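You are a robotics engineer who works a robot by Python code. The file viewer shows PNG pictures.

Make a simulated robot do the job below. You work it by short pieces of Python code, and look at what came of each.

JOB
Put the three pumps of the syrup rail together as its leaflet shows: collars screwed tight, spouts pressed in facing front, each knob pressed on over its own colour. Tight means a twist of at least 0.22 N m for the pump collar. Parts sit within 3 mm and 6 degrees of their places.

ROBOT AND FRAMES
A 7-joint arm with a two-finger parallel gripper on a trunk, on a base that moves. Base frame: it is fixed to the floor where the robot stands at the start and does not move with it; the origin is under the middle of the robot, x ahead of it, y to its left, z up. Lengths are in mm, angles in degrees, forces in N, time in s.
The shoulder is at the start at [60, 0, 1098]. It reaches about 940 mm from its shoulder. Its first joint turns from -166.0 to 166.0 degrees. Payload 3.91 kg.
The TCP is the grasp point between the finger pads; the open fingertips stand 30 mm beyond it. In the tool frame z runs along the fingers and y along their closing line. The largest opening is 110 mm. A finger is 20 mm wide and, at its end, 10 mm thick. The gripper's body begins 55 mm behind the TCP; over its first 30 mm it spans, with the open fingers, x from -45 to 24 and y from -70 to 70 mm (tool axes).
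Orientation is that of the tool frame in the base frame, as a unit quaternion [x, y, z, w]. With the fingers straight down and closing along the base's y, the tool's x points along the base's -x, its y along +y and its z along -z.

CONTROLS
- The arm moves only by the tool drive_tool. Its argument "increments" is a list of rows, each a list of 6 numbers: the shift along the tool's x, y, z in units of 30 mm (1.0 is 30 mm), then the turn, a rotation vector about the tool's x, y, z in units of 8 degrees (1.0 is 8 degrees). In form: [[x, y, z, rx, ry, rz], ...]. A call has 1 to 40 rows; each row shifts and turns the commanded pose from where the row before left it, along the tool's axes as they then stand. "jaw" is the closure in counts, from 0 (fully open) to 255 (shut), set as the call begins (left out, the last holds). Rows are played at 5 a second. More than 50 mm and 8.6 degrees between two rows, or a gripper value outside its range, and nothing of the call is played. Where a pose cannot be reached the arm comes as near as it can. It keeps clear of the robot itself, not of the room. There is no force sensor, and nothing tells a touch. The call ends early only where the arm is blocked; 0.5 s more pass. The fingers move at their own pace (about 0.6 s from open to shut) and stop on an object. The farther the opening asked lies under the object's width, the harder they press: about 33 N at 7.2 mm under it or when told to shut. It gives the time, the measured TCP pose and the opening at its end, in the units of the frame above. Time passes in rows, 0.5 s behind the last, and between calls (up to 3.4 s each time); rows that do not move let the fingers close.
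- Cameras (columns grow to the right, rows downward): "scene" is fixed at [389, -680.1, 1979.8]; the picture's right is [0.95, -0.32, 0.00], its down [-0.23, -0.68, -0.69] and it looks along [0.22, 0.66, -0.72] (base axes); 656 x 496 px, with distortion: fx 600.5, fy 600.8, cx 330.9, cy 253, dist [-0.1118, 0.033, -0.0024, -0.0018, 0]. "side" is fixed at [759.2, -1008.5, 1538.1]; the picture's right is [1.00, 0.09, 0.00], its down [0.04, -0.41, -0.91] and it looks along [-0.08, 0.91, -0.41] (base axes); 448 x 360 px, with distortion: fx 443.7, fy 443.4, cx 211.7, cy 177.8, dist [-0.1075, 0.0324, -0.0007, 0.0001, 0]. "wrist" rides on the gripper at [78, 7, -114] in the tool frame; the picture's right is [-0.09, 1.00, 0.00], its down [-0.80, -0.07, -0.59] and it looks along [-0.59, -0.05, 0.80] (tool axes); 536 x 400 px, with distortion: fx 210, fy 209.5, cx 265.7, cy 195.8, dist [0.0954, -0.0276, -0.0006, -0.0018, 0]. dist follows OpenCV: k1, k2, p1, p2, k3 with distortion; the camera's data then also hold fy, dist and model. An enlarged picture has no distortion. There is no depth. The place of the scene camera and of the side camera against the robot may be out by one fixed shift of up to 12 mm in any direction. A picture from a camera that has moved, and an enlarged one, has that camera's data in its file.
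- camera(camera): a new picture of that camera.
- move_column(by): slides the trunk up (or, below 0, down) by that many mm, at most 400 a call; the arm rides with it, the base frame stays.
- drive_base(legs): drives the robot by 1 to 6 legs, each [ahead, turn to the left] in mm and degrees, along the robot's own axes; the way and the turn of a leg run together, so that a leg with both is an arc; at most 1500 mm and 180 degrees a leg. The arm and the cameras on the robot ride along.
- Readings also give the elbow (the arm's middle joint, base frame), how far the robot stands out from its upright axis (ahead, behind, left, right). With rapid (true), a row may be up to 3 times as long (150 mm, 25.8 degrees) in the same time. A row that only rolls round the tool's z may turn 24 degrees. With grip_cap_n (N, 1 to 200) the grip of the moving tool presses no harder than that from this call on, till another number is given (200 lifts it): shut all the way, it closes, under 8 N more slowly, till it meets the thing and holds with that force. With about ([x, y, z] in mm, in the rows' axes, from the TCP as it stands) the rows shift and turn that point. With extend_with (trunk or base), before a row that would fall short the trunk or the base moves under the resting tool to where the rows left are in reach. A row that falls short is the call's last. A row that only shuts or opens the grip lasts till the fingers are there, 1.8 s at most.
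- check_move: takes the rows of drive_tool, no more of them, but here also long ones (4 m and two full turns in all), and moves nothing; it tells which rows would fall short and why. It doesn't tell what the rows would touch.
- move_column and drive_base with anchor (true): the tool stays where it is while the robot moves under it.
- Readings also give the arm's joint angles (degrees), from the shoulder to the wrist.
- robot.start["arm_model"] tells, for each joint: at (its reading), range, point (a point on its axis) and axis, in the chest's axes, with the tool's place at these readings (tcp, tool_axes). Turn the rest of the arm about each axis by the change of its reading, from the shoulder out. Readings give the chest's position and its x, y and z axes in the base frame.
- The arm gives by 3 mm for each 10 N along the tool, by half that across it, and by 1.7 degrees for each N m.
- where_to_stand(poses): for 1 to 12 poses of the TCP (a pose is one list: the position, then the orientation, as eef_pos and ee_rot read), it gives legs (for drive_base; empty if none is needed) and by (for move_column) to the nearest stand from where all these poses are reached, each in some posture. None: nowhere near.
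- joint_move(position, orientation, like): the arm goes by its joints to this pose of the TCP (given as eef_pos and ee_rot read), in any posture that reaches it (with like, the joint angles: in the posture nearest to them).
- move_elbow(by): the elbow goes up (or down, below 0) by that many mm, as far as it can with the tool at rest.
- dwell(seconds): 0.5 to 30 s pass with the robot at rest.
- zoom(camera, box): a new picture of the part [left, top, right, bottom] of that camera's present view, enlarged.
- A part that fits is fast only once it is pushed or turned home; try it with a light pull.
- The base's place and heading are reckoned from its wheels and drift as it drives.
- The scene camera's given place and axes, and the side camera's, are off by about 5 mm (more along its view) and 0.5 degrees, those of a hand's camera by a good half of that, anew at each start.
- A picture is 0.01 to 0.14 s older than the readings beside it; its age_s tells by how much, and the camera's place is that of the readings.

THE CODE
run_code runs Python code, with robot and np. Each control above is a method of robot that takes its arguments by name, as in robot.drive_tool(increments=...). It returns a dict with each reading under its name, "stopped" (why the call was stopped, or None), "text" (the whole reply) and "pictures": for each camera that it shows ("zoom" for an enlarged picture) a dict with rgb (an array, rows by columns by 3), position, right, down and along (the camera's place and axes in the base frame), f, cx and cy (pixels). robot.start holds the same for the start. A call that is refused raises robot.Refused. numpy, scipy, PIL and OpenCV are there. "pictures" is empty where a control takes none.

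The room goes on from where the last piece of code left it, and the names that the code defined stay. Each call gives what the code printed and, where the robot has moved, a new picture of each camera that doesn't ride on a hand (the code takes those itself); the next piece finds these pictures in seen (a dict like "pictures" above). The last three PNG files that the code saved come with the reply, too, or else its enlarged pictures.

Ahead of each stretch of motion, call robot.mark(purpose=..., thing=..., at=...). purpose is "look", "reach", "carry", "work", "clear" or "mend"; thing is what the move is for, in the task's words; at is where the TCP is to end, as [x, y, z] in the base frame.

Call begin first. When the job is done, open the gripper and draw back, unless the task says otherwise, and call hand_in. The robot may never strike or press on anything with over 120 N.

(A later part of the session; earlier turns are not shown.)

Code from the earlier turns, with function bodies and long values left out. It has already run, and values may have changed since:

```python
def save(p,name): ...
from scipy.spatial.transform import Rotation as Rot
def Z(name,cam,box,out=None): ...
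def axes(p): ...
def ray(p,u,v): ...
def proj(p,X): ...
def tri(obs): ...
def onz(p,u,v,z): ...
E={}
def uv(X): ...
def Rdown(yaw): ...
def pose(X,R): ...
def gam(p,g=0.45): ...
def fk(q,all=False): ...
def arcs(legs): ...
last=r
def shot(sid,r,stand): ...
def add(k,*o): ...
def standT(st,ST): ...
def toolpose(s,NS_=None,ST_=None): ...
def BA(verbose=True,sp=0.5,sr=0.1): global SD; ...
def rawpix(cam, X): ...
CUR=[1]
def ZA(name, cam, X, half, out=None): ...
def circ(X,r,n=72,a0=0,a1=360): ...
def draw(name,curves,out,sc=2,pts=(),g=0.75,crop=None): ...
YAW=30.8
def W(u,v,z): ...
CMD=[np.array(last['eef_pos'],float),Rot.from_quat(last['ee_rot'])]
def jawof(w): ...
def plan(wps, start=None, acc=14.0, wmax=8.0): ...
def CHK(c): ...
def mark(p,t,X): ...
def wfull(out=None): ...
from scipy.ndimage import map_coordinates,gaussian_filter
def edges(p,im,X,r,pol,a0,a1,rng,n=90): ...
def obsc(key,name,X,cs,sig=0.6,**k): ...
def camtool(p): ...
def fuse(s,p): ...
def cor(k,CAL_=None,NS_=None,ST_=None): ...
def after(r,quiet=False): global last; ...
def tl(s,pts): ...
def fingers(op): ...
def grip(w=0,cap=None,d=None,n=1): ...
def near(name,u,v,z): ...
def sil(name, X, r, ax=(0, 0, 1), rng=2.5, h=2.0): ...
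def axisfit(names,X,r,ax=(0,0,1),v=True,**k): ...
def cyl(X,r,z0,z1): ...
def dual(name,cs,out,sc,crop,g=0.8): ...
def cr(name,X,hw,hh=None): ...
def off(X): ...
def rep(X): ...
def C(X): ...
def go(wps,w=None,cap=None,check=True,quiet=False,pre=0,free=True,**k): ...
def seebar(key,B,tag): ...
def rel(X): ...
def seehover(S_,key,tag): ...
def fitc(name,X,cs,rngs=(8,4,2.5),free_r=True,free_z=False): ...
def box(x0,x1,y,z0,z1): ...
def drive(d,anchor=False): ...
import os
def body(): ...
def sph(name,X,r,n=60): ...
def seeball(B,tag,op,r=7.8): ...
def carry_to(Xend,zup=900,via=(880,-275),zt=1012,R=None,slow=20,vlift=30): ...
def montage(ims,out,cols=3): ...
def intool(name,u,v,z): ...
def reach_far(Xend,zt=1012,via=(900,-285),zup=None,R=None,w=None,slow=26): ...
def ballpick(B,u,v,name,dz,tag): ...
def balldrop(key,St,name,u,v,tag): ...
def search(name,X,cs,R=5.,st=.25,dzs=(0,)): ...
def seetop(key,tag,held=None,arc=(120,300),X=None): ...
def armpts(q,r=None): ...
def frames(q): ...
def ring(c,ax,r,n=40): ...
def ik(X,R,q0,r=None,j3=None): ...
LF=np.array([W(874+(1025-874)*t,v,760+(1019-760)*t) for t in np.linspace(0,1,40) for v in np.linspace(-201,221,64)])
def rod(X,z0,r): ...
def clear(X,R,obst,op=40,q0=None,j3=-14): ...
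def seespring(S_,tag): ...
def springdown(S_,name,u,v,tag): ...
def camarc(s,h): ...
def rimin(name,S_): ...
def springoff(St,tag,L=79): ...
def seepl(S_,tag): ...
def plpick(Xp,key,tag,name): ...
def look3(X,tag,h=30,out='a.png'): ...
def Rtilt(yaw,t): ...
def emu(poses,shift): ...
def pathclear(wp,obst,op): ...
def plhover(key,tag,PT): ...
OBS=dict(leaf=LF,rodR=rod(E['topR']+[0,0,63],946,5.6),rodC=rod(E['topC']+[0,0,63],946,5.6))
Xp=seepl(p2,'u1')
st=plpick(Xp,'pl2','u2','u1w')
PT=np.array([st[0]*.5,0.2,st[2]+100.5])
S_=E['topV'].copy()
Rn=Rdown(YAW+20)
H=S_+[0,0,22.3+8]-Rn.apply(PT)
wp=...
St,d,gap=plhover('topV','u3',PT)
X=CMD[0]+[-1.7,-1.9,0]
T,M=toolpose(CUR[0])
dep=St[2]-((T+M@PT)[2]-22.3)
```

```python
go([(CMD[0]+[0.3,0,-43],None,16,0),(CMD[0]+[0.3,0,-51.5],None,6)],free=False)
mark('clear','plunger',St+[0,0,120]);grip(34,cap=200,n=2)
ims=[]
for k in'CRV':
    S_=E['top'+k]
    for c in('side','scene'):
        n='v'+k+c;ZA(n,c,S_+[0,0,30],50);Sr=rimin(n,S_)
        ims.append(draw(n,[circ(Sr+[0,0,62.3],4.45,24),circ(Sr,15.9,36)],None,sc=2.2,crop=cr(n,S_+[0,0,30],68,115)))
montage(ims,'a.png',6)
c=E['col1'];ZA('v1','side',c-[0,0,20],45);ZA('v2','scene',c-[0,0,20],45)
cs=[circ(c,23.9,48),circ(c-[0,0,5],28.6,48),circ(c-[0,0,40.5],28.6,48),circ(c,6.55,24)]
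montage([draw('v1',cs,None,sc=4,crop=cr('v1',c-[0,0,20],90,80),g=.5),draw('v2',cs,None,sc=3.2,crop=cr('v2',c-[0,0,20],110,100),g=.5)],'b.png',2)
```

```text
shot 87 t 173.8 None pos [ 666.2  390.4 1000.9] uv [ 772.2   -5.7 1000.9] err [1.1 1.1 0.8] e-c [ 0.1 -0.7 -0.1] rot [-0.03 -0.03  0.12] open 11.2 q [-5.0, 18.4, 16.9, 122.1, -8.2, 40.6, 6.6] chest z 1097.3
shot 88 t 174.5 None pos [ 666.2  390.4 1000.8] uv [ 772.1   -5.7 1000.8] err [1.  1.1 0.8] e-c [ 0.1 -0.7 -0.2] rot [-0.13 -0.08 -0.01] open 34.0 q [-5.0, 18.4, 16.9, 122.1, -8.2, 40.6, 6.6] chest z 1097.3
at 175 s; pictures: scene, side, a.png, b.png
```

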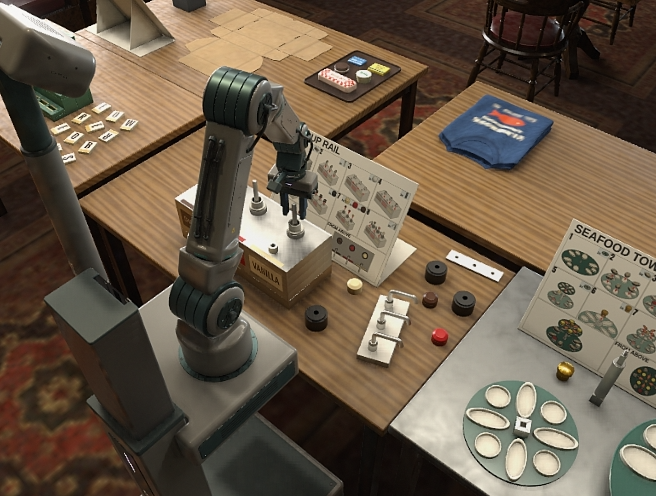

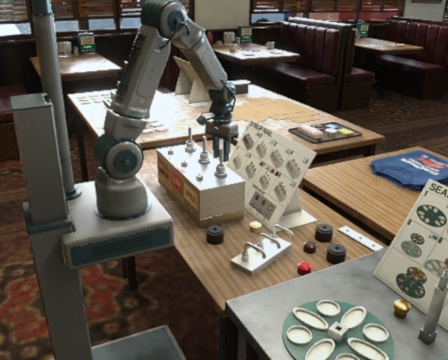

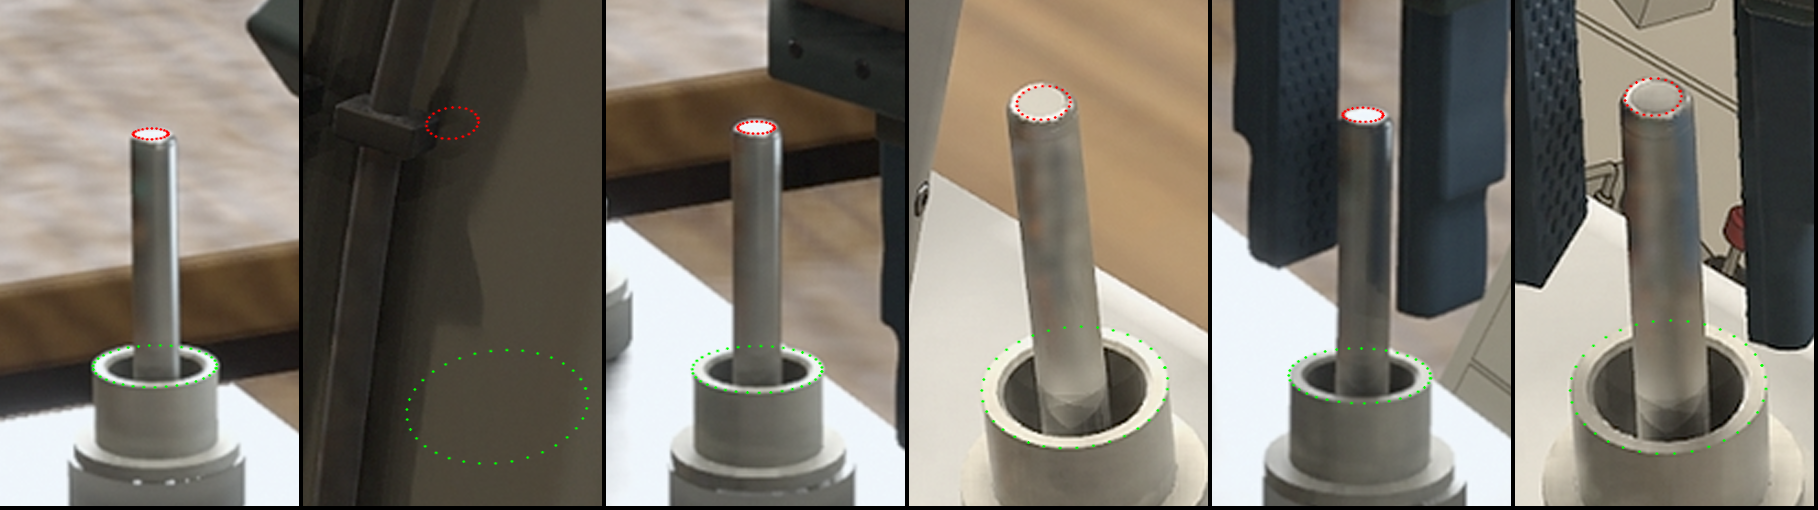

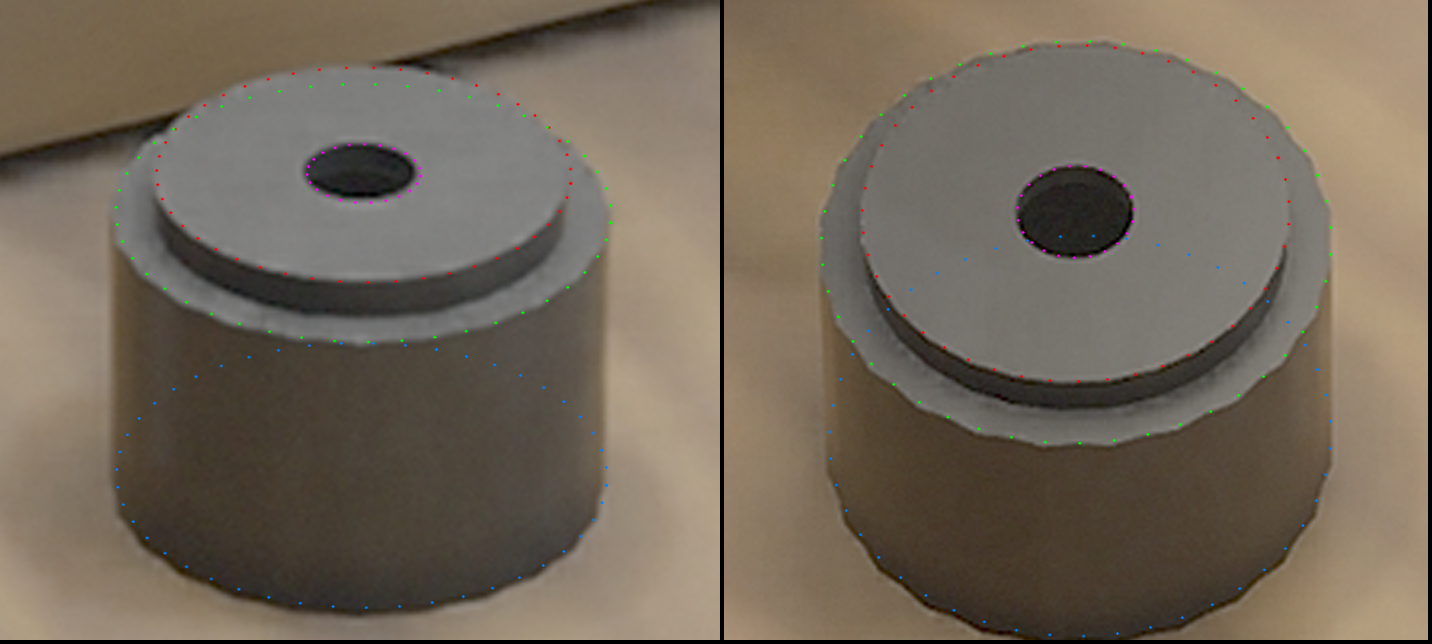

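```python
RAIL=np.array([W(u,v,908) for u in np.linspace(659,829,35) for v in np.linspace(-81,339,43)]+[W(u,-81,z) for u in np.linspace(659,829,35) for z in np.linspace(760,908,30)])
RODS=np.concatenate([rod(E['top'+k]+[0,0,63],946,5.8) for k in'CRV'])
c=E['col1'].copy();X=CMD[0].copy();Rc=Rdown(YAW+90)
mark('reach','pump collar',c+[0,0,9])
wp=[(np.r_[X[:2],1078],None,30,22),(C(np.r_[c[:2],1040]+W(12,-8,0)),Rdown(YAW+75),40,50),(C(c+[0,0,110]+W(6,0,0)),Rc,36,20),(C(c+[0,0,46]),None,22)]
assert pathclear(wp,dict(rail=RAIL,rods=RODS),76)>=12
go(wp,w=76)
CC=[(6.55,0,1),(23.9,0,0)]
def seecol(S_,tag):
    ZA(tag+'w','wrist',S_,42);n=tag+'w'
    Xw=fitc(n,search(n,S_,CC,R=6,st=.5),CC,rngs=(5,3,2),free_r=False)[0];Xz=fitc(n,Xw,[(6.55,0,1),(23.95,0,0)],rngs=(3,2),free_r=False,free_z=True)[0]
    T,M=toolpose(CUR[0]);print('collar',Xw,Xw-S_,'in tool',M.T@(Xw-T),'by size',M.T@(Xz-T))
    cs=[circ(Xw,6.55,24),circ(Xw,23.9,48),tl(CUR[0],fingers(last['opening']+1))]
    ZA(tag+'d','side',S_,50);ZA(tag+'s','scene',S_,50)
    montage([draw(tag+'w',cs,None,sc=1.4,g=.7),draw(tag+'d',cs,None,sc=2.2,crop=cr(tag+'d',S_,120,124),g=.7),draw(tag+'s',cs,None,sc=2,crop=cr(tag+'s',S_,140,136),g=.7)],'a.png',3)
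    return Xw
Xc=seecol(c,'x1')
```

```text
17 {'rail': ('box', 30, array([ 675., -157.,  845.])), 'rods': ('fing', 32, array([ 771.,   -6., 1015.]))} [ 19.  34.  17. 145. -75.  10. -20.] every row is in reach
shot 89 t 178.3 None pos [658.  211.3 845.1] uv [ 673.4 -155.4  845.1] err [-2.4  0.6  0.3] e-c [-0.1  0.4  0.1] rot [ 0.24  0.24 -0.19] open 76.4 q [4.9, 32.3, 2.0, 145.5, -17.3, 2.5, -76.5] chest z 1098.1
collar [661.647 210.088 800.252] [-0.849 -1.382  0.   ] in tool [ 3.34  -1.224 44.8  ] by size [ 3.145 -1.254 45.213]
at 178 s; pictures: scene, side, a.png
```

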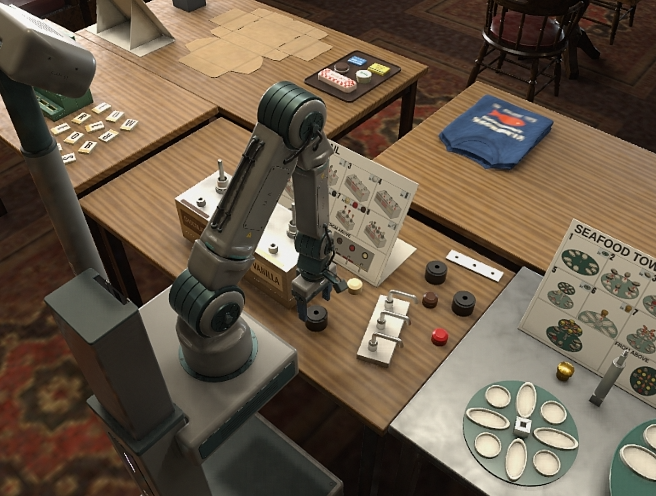

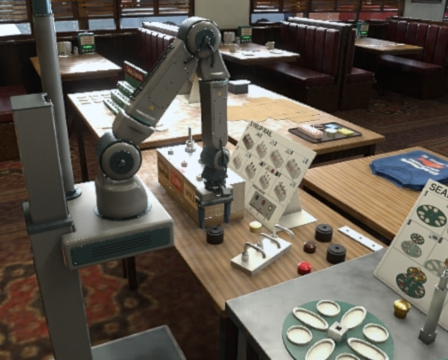

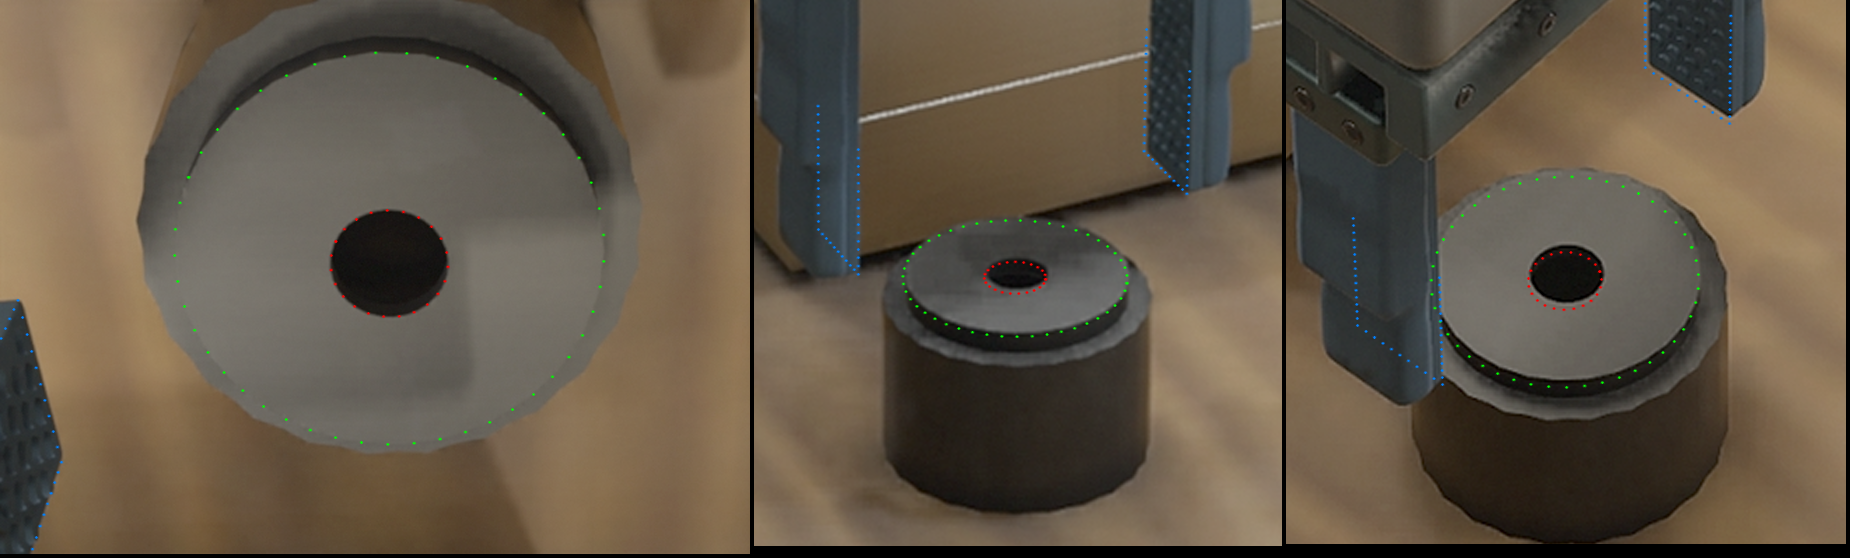

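```python
def coldown(Xc,key,name,tag):
    add(key,(name,*proj(cor(name),Xc)[0],1.))
    T,M=toolpose(CUR[0]);st=M.T@(Xc-T)
    G=CMD[0]+CMD[1].apply([st[0]*.8,st[1]*.8,st[2]-9])
    go([(G+[0,0,24],None,12,5),(G,None,12)])
    Xw=seecol(Xc,tag);T,M=toolpose(CUR[0]);return M.T@(Xw-T)
st=coldown(Xc,'col1','x1w','x2')
```

```text
shot 90 t 179.5 None pos [661.6 210.3 808.4] uv [ 675.9 -158.1  808.4] err [-1.1  1.3 -0.6] e-c [-0.1  0.9  0.3] rot [ 0.24  0.21 -0.27] open 76.4 q [2.4, 39.6, -1.2, 143.8, -17.6, -3.4, -76.2] chest z 1098.1
collar [663.046 209.463 800.252] [ 1.399 -0.624  0.   ] in tool [1.667 0.442 8.182] by size [1.013 0.383 9.216]
at 179 s; pictures: scene, side, a.png
```

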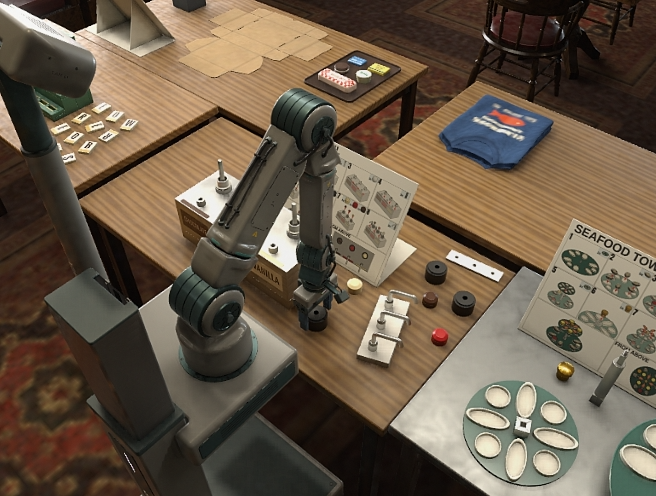

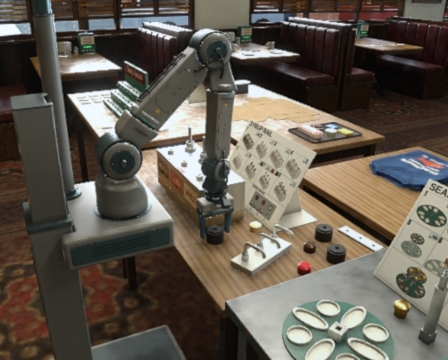

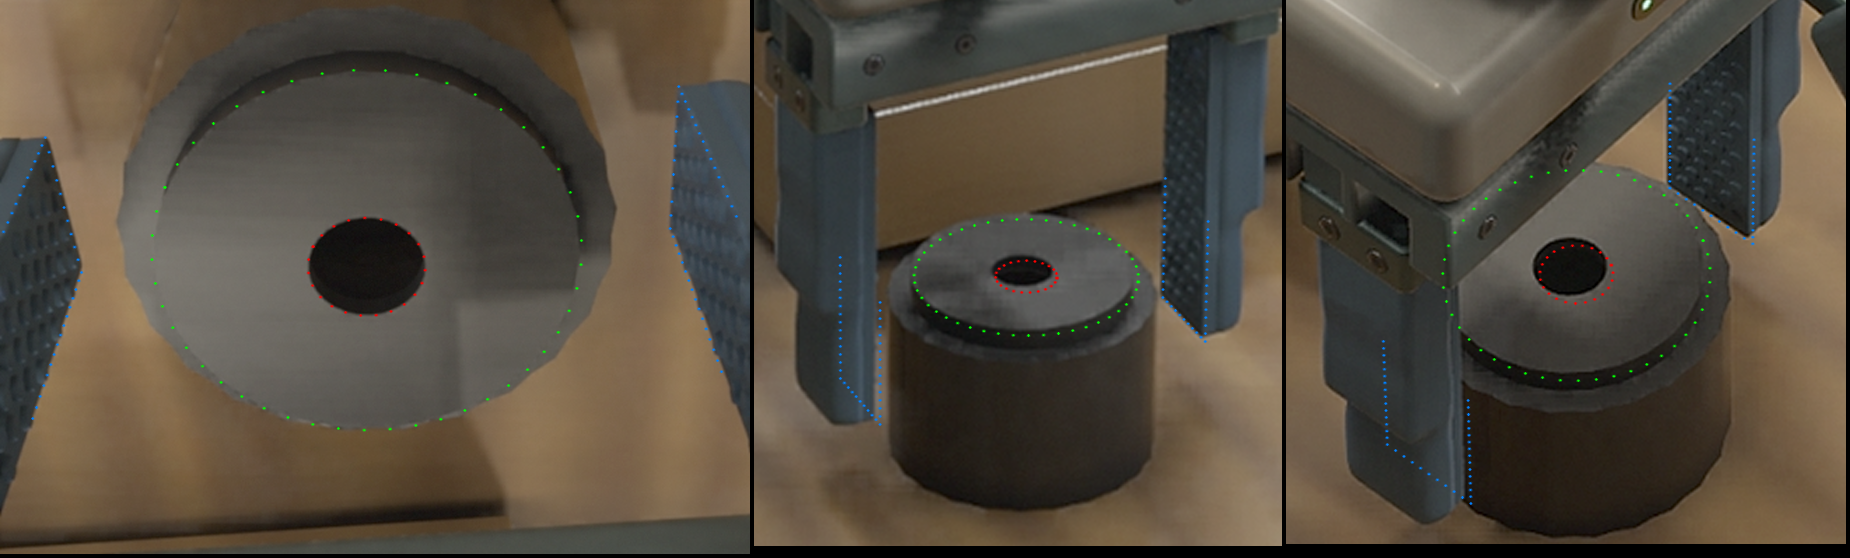

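```python
op=grip(0,cap=20,d=[1.1,0.2,0],n=3);assert 54<op<60
S_=E['topV'].copy();X=CMD[0].copy()
mark('carry','pump collar',S_+[0,0,20])
wp=[(X+[0,0,40]+W(3,0,0),None,16,15),(X+[0,0,150]+W(25,0,0),Rdown(YAW+105),36,40),(C(W(740,-110,1085)),Rdown(YAW+150),40,40),(C(np.r_[S_[:2],1083]),Rdown(YAW+182),36,14),(C(S_+[0,0,62.3+7+50.4]),None,12)]
assert pathclear(wp,dict(rail=RAIL),58)>=20
go(wp)
def colhover(key,tag):
    T,M=toolpose(CUR[0]);St=seetop(key,tag,arc=(140,280))
    n=tag+'c';ZA(n,'wrist',T+M@[0,0,9],42);Xc=fitc(n,search(n,T+M@[0,0,9],CC,R=3,st=.5),[(6.55,0,1),(23.95,0,0)],rngs=(4,3,2),free_r=False,free_z=True)[0]
    print('collar in tool',M.T@(Xc-T),'collar - barrel',Xc-St)
    ims=[draw(tag+'w',[circ(St,15.9,48),circ(St-[0,0,20],21.3,48)],None,sc=1.1,g=.8),draw(n,[circ(Xc,6.55,24),circ(Xc,23.95,48)],None,sc=1.1,g=.6)]
    for k,c in(('e','side'),('f','scene')):
        ZA(tag+k,c,St+[0,0,60],75);Sr=rimin(tag+k,St);Xk=Xc-St+Sr
        ims.append(draw(tag+k,[circ(Xk-[0,0,41.3],29,48),circ(Sr,15.9,36),circ(Sr+[0,0,62.3],4.45,18),circ(Xk,23.95,48)],None,sc=2.6,crop=cr(tag+k,Sr+[0,0,55],100,135),g=.6))
    montage(ims,'a.png',2);return St,Xc
St,Xc=colhover('topV','x3')
```

```text
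shot 91 t 180.3 None pos [661.1 209.2 810.3] uv [ 675.  -158.8  810.3] err [-2.   1.3  1.3] e-c [ 0.  -0.8 -0. ] rot [ 0.21  0.22 -0.2 ] open 56.7 q [2.7, 39.4, -1.2, 143.8, -17.8, -3.3, -76.3] chest z 1098.1
18 {'rail': ('box', 32, array([ 680., -161.,  855.]))} [ -21.   11.   -1.  118. -180.  -51.   17.] every row is in reach
shot 92 t 184.4 None pos [ 664.6  391.5 1063.8] uv [ 771.4   -4.  1063.8] err [-0.9  1.1  0. ] e-c [-0.5  0.5  0.7] rot [ 0.17  0.08 -0.15] open 56.2 q [18.0, 14.9, 43.2, 118.1, -12.8, 51.5, -150.2] chest z 1098.1
topV [665.52  390.286 945.819] (332, 0.33) d [-1.    -1.015  0.   ] in tool [ -0.641   2.502 117.925]
collar in tool [-0.81   0.159 10.388] collar - barrel [ -1.262   1.566 107.543]
at 184 s; pictures: scene, side, a.png
```

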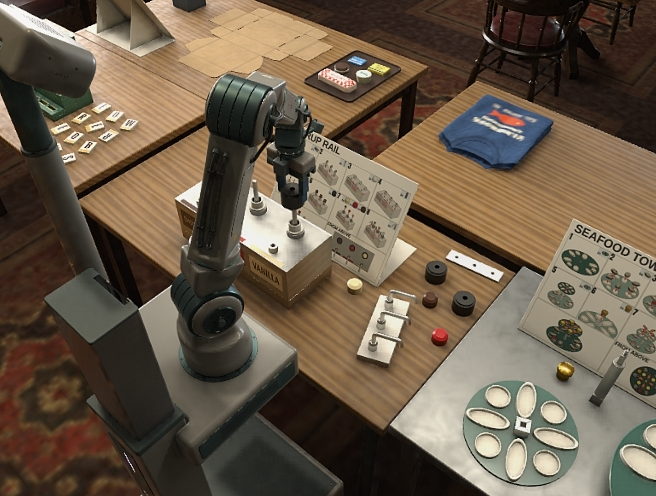

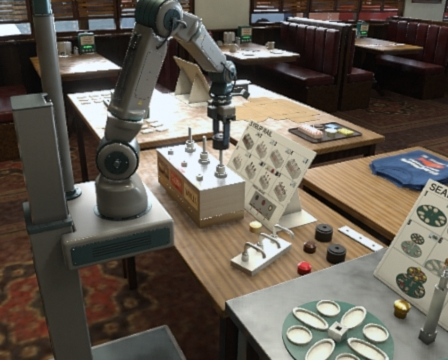

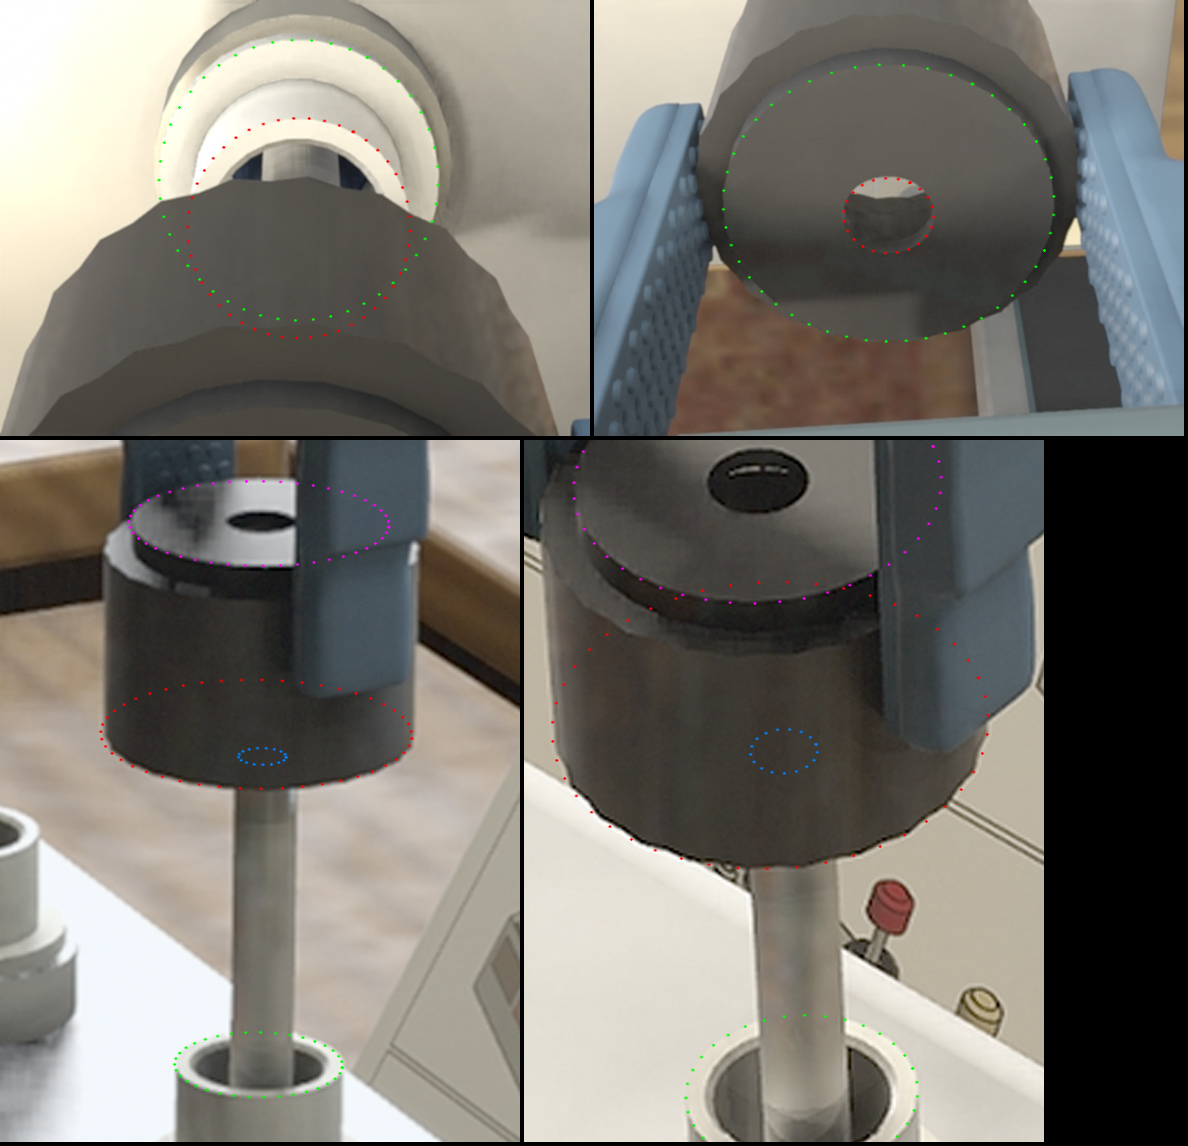

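```python
add('topV',('x3w',*proj(cor('x3w'),St)[0],1.0))
X=CMD[0]+[1.1,-1.1,0]
go([(X+[0,0,-12],None,10,4),(X+[0,0,-38],None,12)])
def holelook(tag):
    T,M=toolpose(CUR[0]);Xh=T+M@[-0.5,0.2,10];ZA(tag+'w','wrist',Xh,22);ZA(tag+'s','scene',Xh,30);ZA(tag+'d','side',Xh,30)
    montage([draw(tag+'w',[],None,sc=1.4,g=.6),draw(tag+'s',[],None,sc=4,crop=cr(tag+'s',Xh,70),g=.6),draw(tag+'d',[],None,sc=4,crop=cr(tag+'d',Xh,70),g=.6)],'a.png')
holelook('x4')
```

```text
shot 93 t 185.5 None pos [ 667.7  390.8 1027.6] uv [ 773.6   -6.1 1027.6] err [1.1 1.5 1.8] e-c [-0.5 -1.2  1.1] rot [ 0.26 -0.01 -0.27] open 56.2 q [16.0, 18.8, 41.2, 120.5, -16.9, 46.2, -146.9] chest z 1098.1
at 186 s; pictures: scene, side, a.png
```

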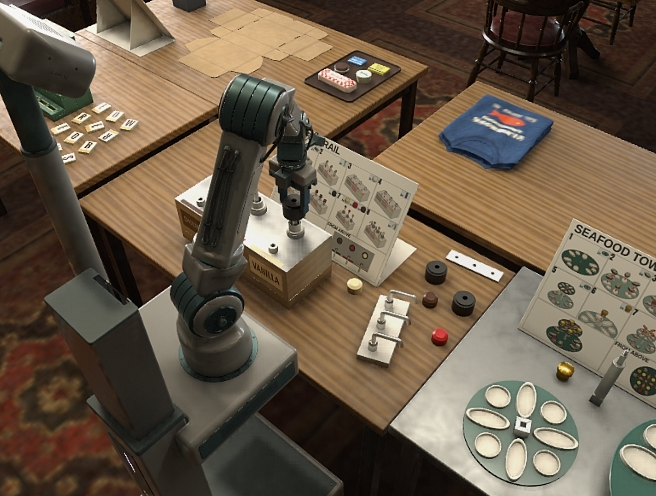

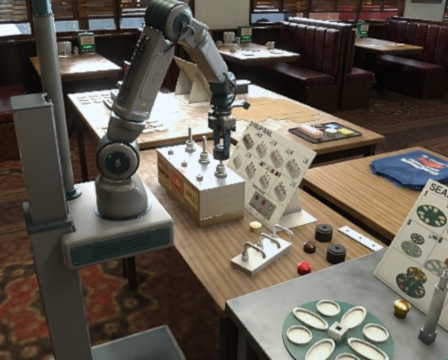

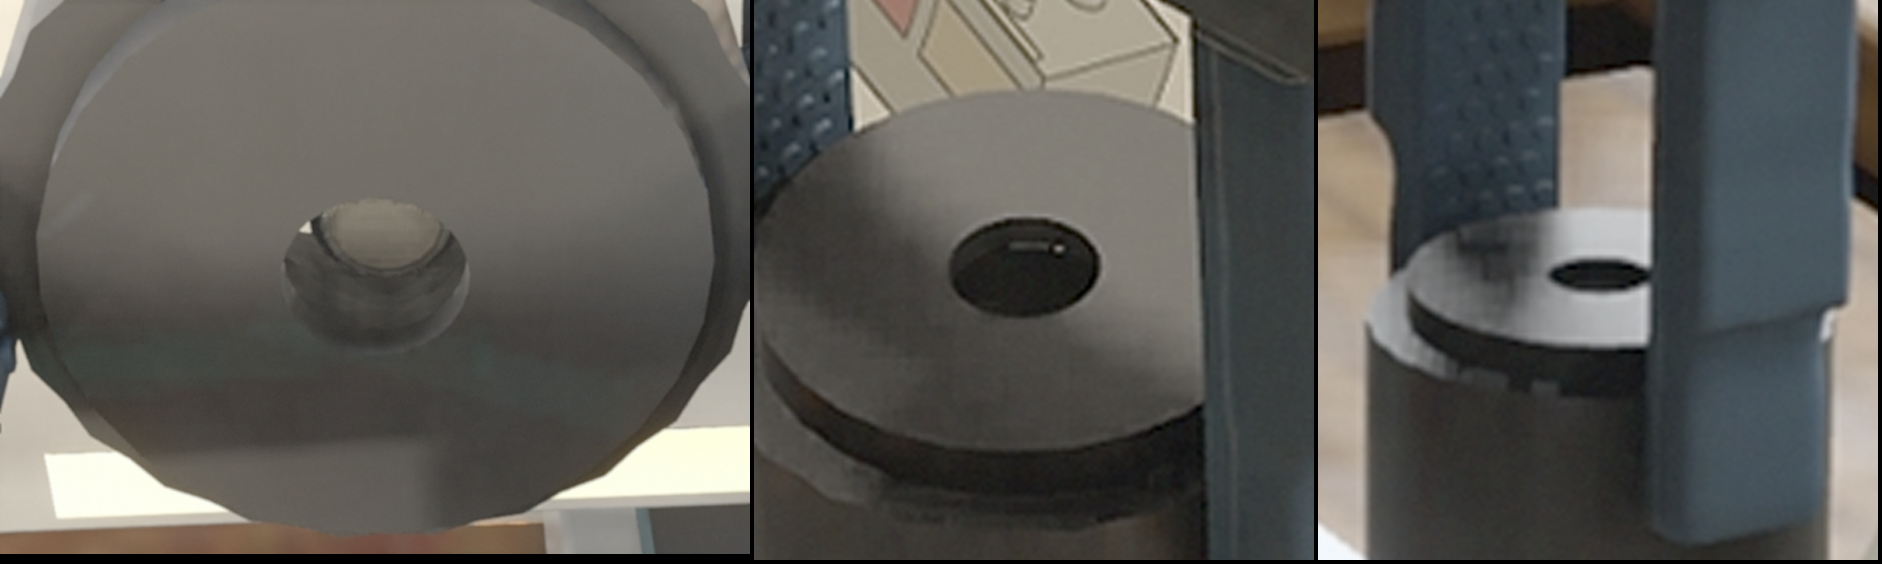

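```python
X=CMD[0]+CMD[1].apply([-0.6,0.3,0])
go([(X+[0,0,-14],None,6,0),(X+[0,0,-44],None,14,0),(X+[0,0,-53],None,6)],free=False)
def colstate(tag,out='a.png'):
    T,M=toolpose(CUR[0]);Xh=T+M@[-0.5,0.2,10];ZA(tag+'w','wrist',Xh,42);ZA(tag+'s','scene',Xh-[0,0,20],45);ZA(tag+'d','side',Xh-[0,0,20],45)
    n=tag+'w';cs=[(23.95,0,0,*camarc(CUR[0],130))]
    Xc=fitc(n,search(n,Xh,cs,R=3,st=.5),cs,rngs=(4,3,2),free_r=False,free_z=True)[0];print('collar in tool',M.T@(Xc-T),'world',Xc)
    montage([draw(n,[circ(Xc,23.95,48)],None,sc=1.4,g=.6),draw(tag+'d',[],None,sc=3,crop=cr(tag+'d',Xh-[0,0,20],90,92),g=.6),draw(tag+'s',[],None,sc=2.4,crop=cr(tag+'s',Xh-[0,0,20],112,115),g=.6)],out)
    return Xc
colstate('x5')
```

```text
shot 94 t 187.2 None pos [665.8 389.7 974.4] uv [771.4  -6.2 974.4] err [-0.4  0.9  1.6] e-c [-0.8  0.9  0.3] rot [ 0.13  0.05 -0.24] open 56.2 q [11.9, 24.7, 37.1, 123.3, -23.4, 38.8, -141.2] chest z 1098.1
collar in tool [-0.793  0.137 10.487] world [665.445 389.995 963.869]
at 187 s; pictures: scene, side, a.png
```

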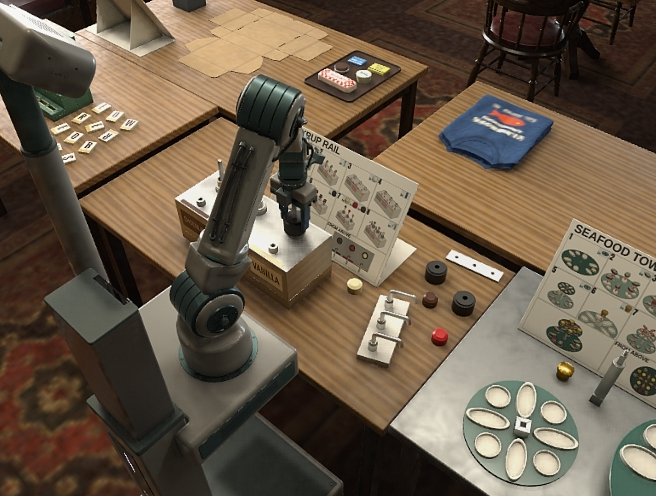

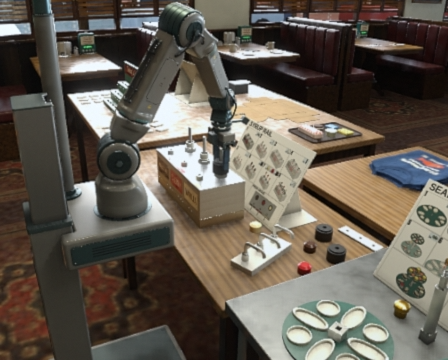

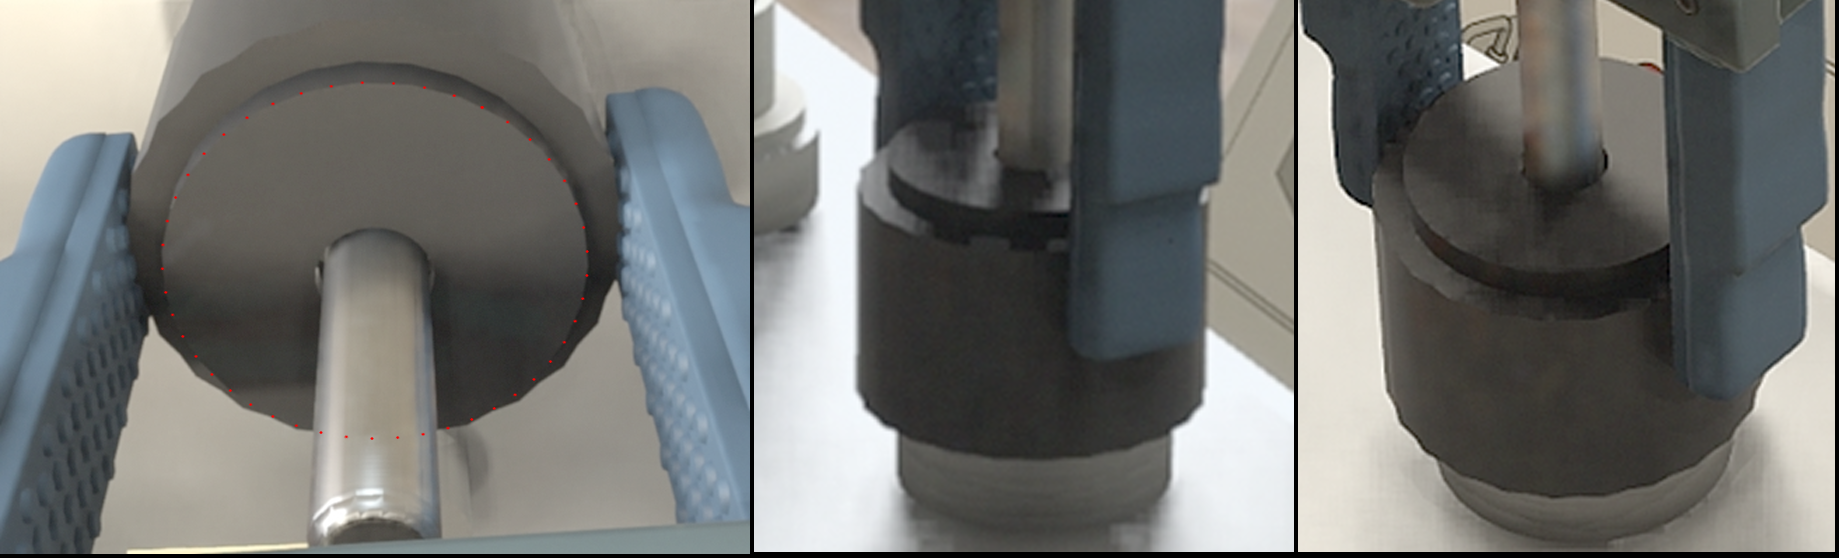

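```python
go([(CMD[0]+[0,0,-7],None,3)],free=False)
colstate('x6')
```

```text
shot 95 t 188.0 None pos [667.6 389.3 971.7] uv [772.8  -7.5 971.7] err [1.4 0.5 5.9] e-c [-1.7  0.5  0.1] rot [ 0.1   0.12 -0.19] open 56.2 q [11.6, 25.2, 36.7, 123.2, -24.0, 38.5, -140.8] chest z 1098.6
collar in tool [-0.64   0.09  10.762] world [667.368 389.713 960.901]
at 188 s; pictures: scene, side, a.png
```

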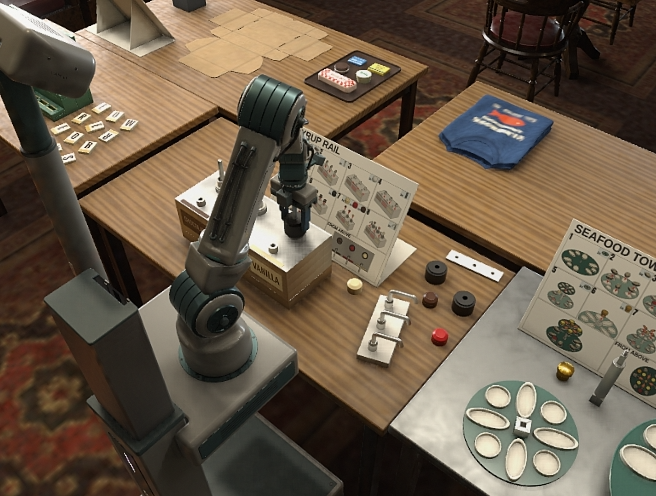

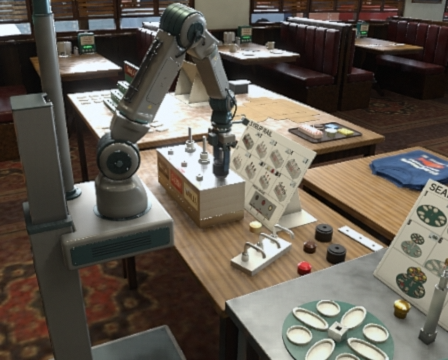

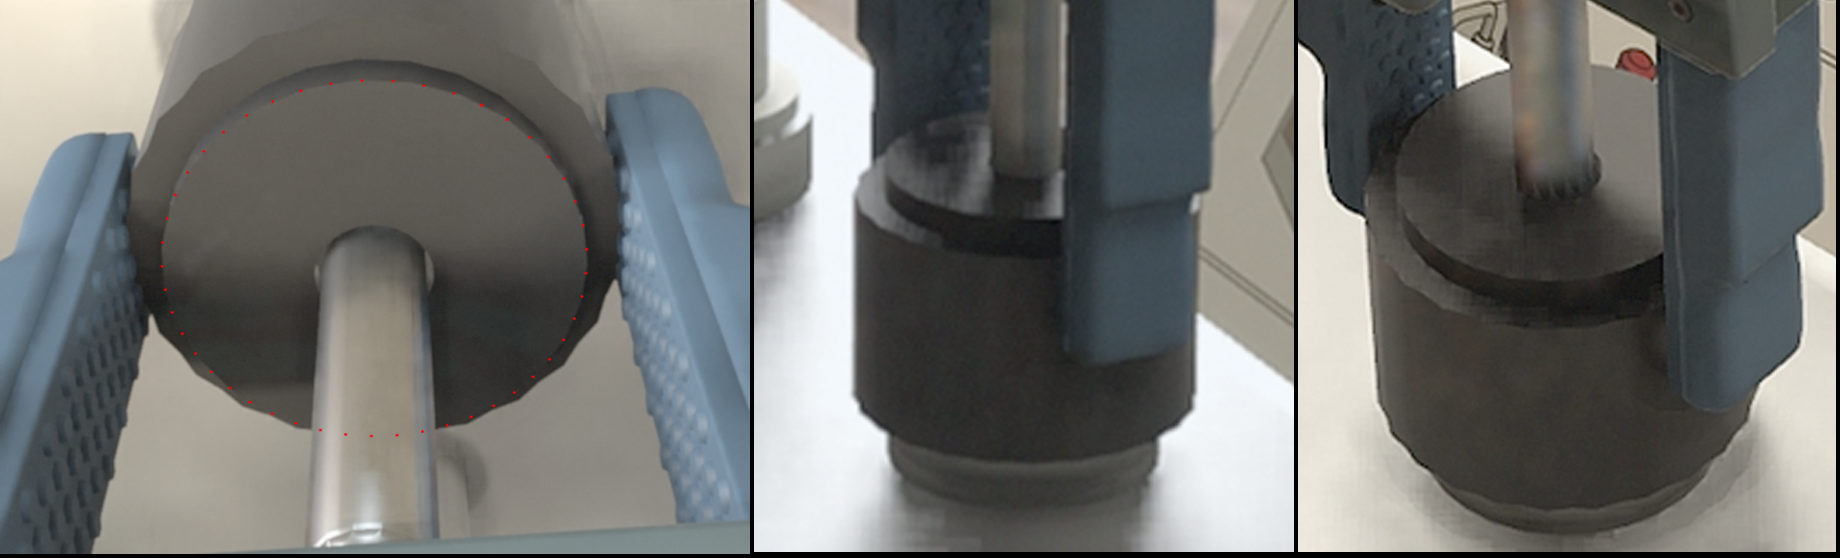

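```python
def roll(deg,dz=0.,w=None,cap=None,step=20.,pre=0,tail=None):
    # deg>0: clockwise from above
    n=max(1,int(np.ceil(abs(deg)/step)));wt=np.ones(n)
    if n>=3: n+=1;wt=np.ones(n);wt[0]=wt[-1]=.5
    wt/=wt.sum();rows=[[0.]*6]*pre+[[0,0,float(dz*a/30),0,0,float(deg*a/8)] for a in wt]
    c=robot.check_move(increments=rows)
    if CHK(c): raise Exception(c['text'])
    a=dict(increments=rows)
    if w is not None:a['jaw']=jawof(w)
    if cap is not None:a['grip_cap_n']=cap
    r=robot.drive_tool(**a)
    CMD[0]=CMD[0]+CMD[1].apply([0,0,dz]);CMD[1]=CMD[1]*Rot.from_euler('z',deg,degrees=True)
    e=after(r)
    if r['stopped']: print(r['text'])
    return e
mark('work','pump collar',np.r_[St[:2],962])
roll(150)
colstate('x7')
```

```text
shot 96 t 190.2 None pos [667.1 389.7 970.7] uv [772.6  -6.8 970.7] err [0.8 1.  4.9] e-c [-0.6  1.1  1.5] rot [ 0.24 -0.11 -0.06] open 56.1 q [-18.5, 21.1, 1.3, 123.5, -0.8, 35.3, -12.2] chest z 1098.3
collar in tool [-0.749  0.08  10.816] world [667.608 391.333 959.839]
at 190 s; pictures: scene, side, a.png
```

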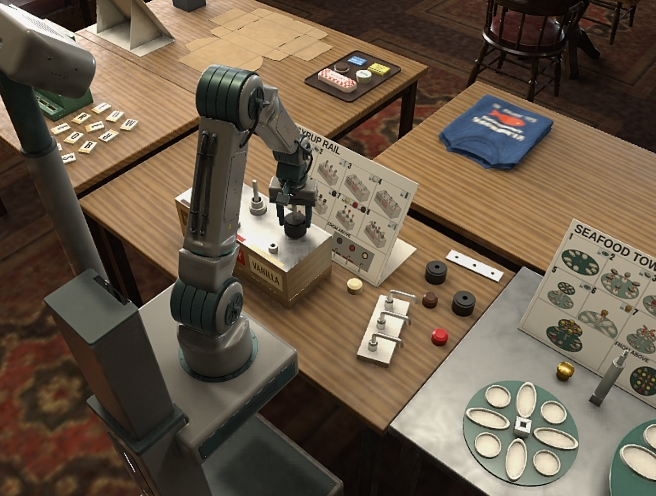

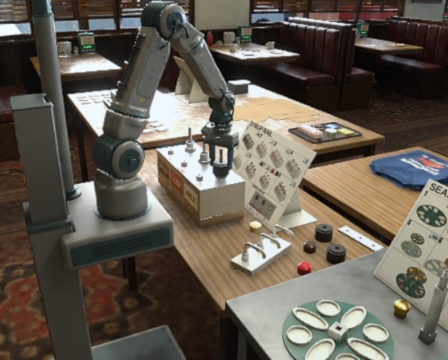

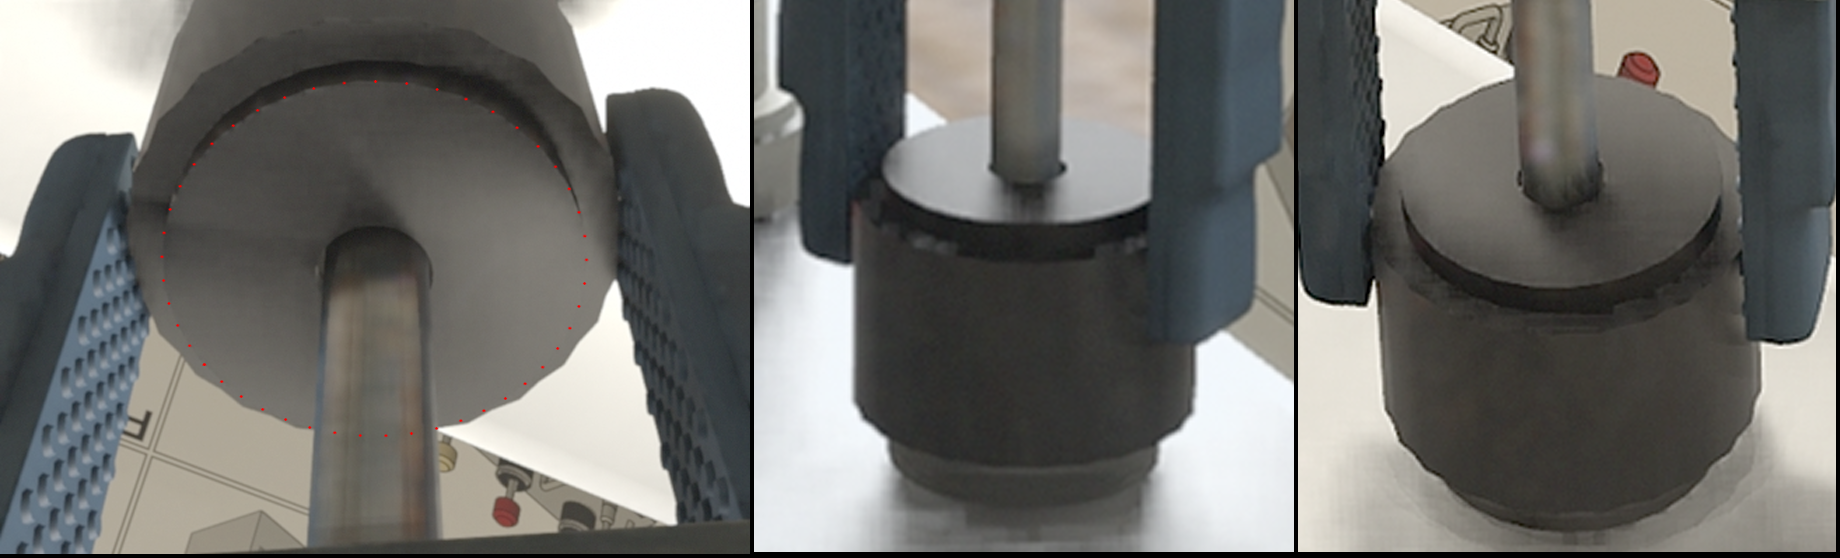

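```python
def zfit(name,XY,cs,z0,R=8):
    p=cor(name);im=gaussian_filter(p['rgb'].astype(float),(0.8,0.8,0));gy,gx=np.gradient(im.mean(2));zs=np.arange(z0-R,z0+R,.05);sc=[]
    for z in zs:
        s=0
        for r,dz,pol,a0,a1 in cs:
            u=proj(p,circ(np.r_[XY[:2],z+dz],r,40,a0,a1));g=map_coordinates(gy,[u[:,1],u[:,0]],order=1)*pol;s+=np.clip(g,-8,8).mean()
        sc.append(s)
    return zs[int(np.argmax(sc))]
def colz(name,key):
    XY=E['sock'+key];return round(zfit(name,XY,[(28.7,0,1,245,300)],915,10),2),round(zfit(name,XY,[(23.95,0,-1,235,290)],956,10),2)
for n in['x5d','x6d','x7d']: print(n,colz(n,'V'))
```

```text
x5d (np.float64(923.3), np.float64(965.0))
x6d (np.float64(919.45), np.float64(961.2))
x7d (np.float64(918.2), np.float64(960.15))
at 190 s; pictures: none, as the robot has not moved
```

```python
def maxroll(sign,lo=60,hi=420,step=20):
    best=0
    for d in range(lo,hi,10):
        n=int(np.ceil(d/step));c=robot.check_move(increments=[[0,0,0,0,0,sign*d/n/8]]*n)
        if CHK(c): print(d,c['text'][:160]);break
        best=d
    return best
m=maxroll(1,lo=150);print(m)
roll(m-10,dz=1.0,step=22)
colstate('x8');print(colz('x8d','V'))
```

```text
260 would fall short: row 13 (row 13: joint 6, 7 at its end (1 is at the shoulder); short by 0.0 mm and 7.0 degrees; another posture of the arm reaches the last pos
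250
shot 97 t 192.9 None pos [667.3 390.1 968.7] uv [773.   -6.6 968.7] err [1.1 1.3 4. ] e-c [-0.5 -1.3 -1.4] rot [0.33 0.36 0.01] open 56.1 q [-76.5, 51.5, -77.2, 123.4, 61.3, 61.2, 172.5] chest z 1099.1
collar in tool [-0.747  0.062 10.898] world [666.764 390.888 957.802]
(np.float64(911.1), np.float64(958.75))
at 193 s; pictures: scene, side, a.png
```

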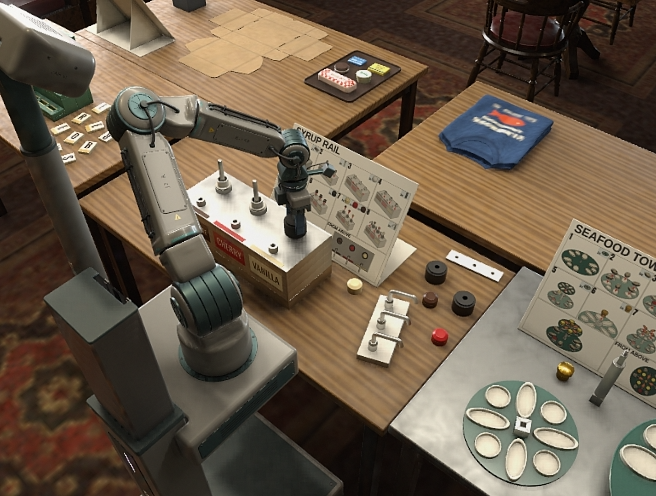

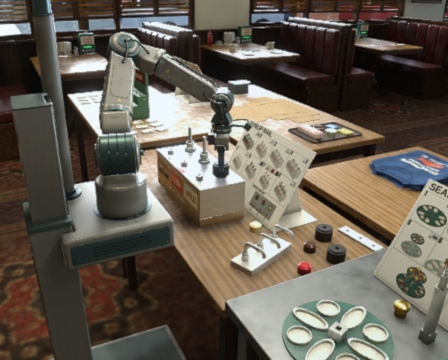

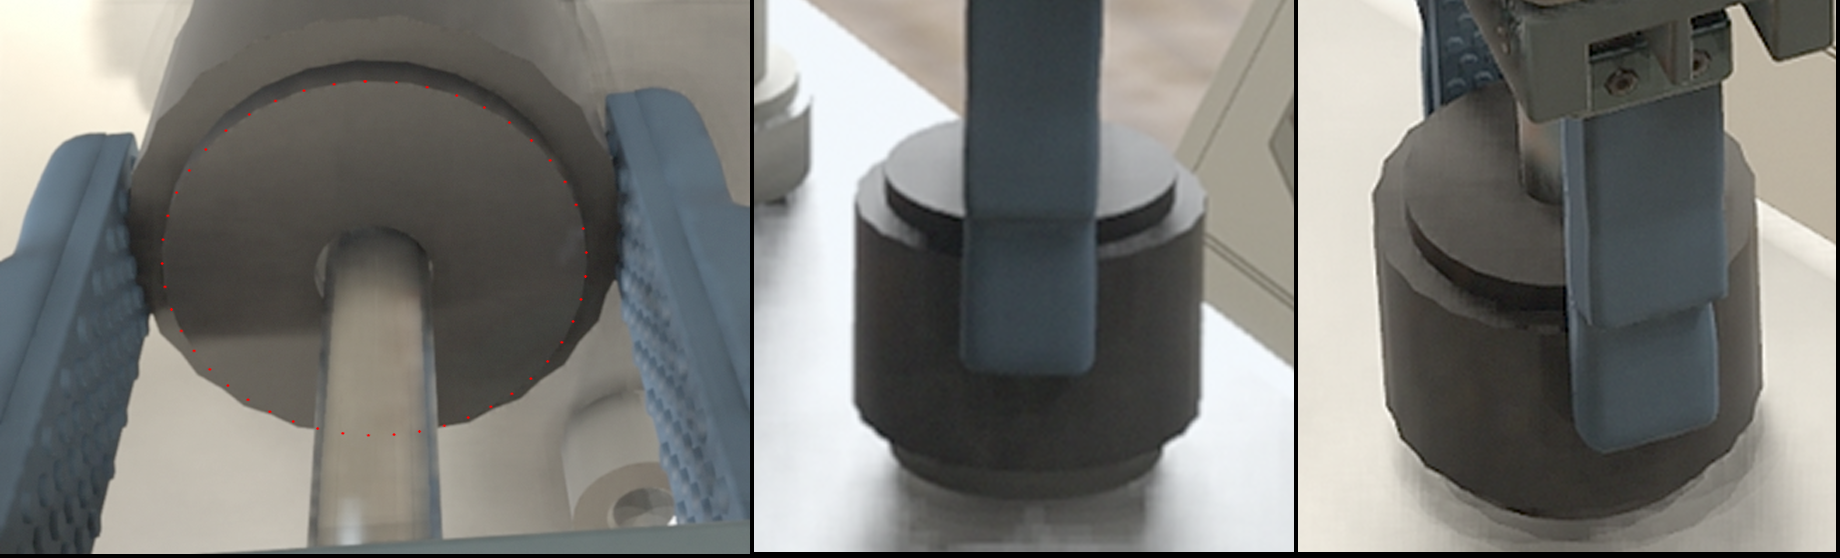

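```python
def regrip(back,dz=0.,cap=14):
    roll(-back,dz=dz,w=68,step=23.5,pre=1)
    op=grip(0,cap=cap,n=2);assert 54<op<60
regrip(365,dz=-2.0)
colstate('x9','b.png');print(colz('x9d','V'))
roll(320,dz=2.6,step=22)
colstate('x10');print(colz('x10d','V'))
```

```text
shot 98 t 197.2 None pos [667.1 388.7 967.7] uv [772.   -7.6 967.7] err [ 0.8 -0.   1. ] e-c [-0.7 -0.1 -0.8] rot [-0.21  0.03  0.18] open 68.0 q [-16.4, 21.5, 3.6, 123.5, -2.6, 35.2, -135.9] chest z 1097.5
shot 99 t 198.8 None pos [665.6 389.6 966.9] uv [771.3  -6.1 966.9] err [-0.6  0.9  0.2] e-c [-0.   0.9 -0.3] rot [-0.15  0.43 -0.2 ] open 56.9 q [-16.2, 21.6, 3.8, 123.4, -2.1, 35.4, -136.0] chest z 1097.5
collar in tool [0.175 0.16  9.53 ] world [665.989 390.323 957.401]
(np.float64(911.15), np.float64(957.8))
shot 100 t 202.8 None pos [666.2 388.7 965.2] uv [771.3  -7.2 965.2] err [-0.  -0.   1.1] e-c [-0.8 -1.  -1. ] rot [ 0.08  0.06 -0.12] open 56.9 q [-73.7, 44.3, -70.1, 123.8, 55.0, 53.4, 132.8] chest z 1097.7
collar in tool [0.313 0.119 9.685] world [666.751 389.72  955.52 ]
(np.float64(911.3), np.float64(955.3))
at 203 s; pictures: scene, side, b.png, a.png
```

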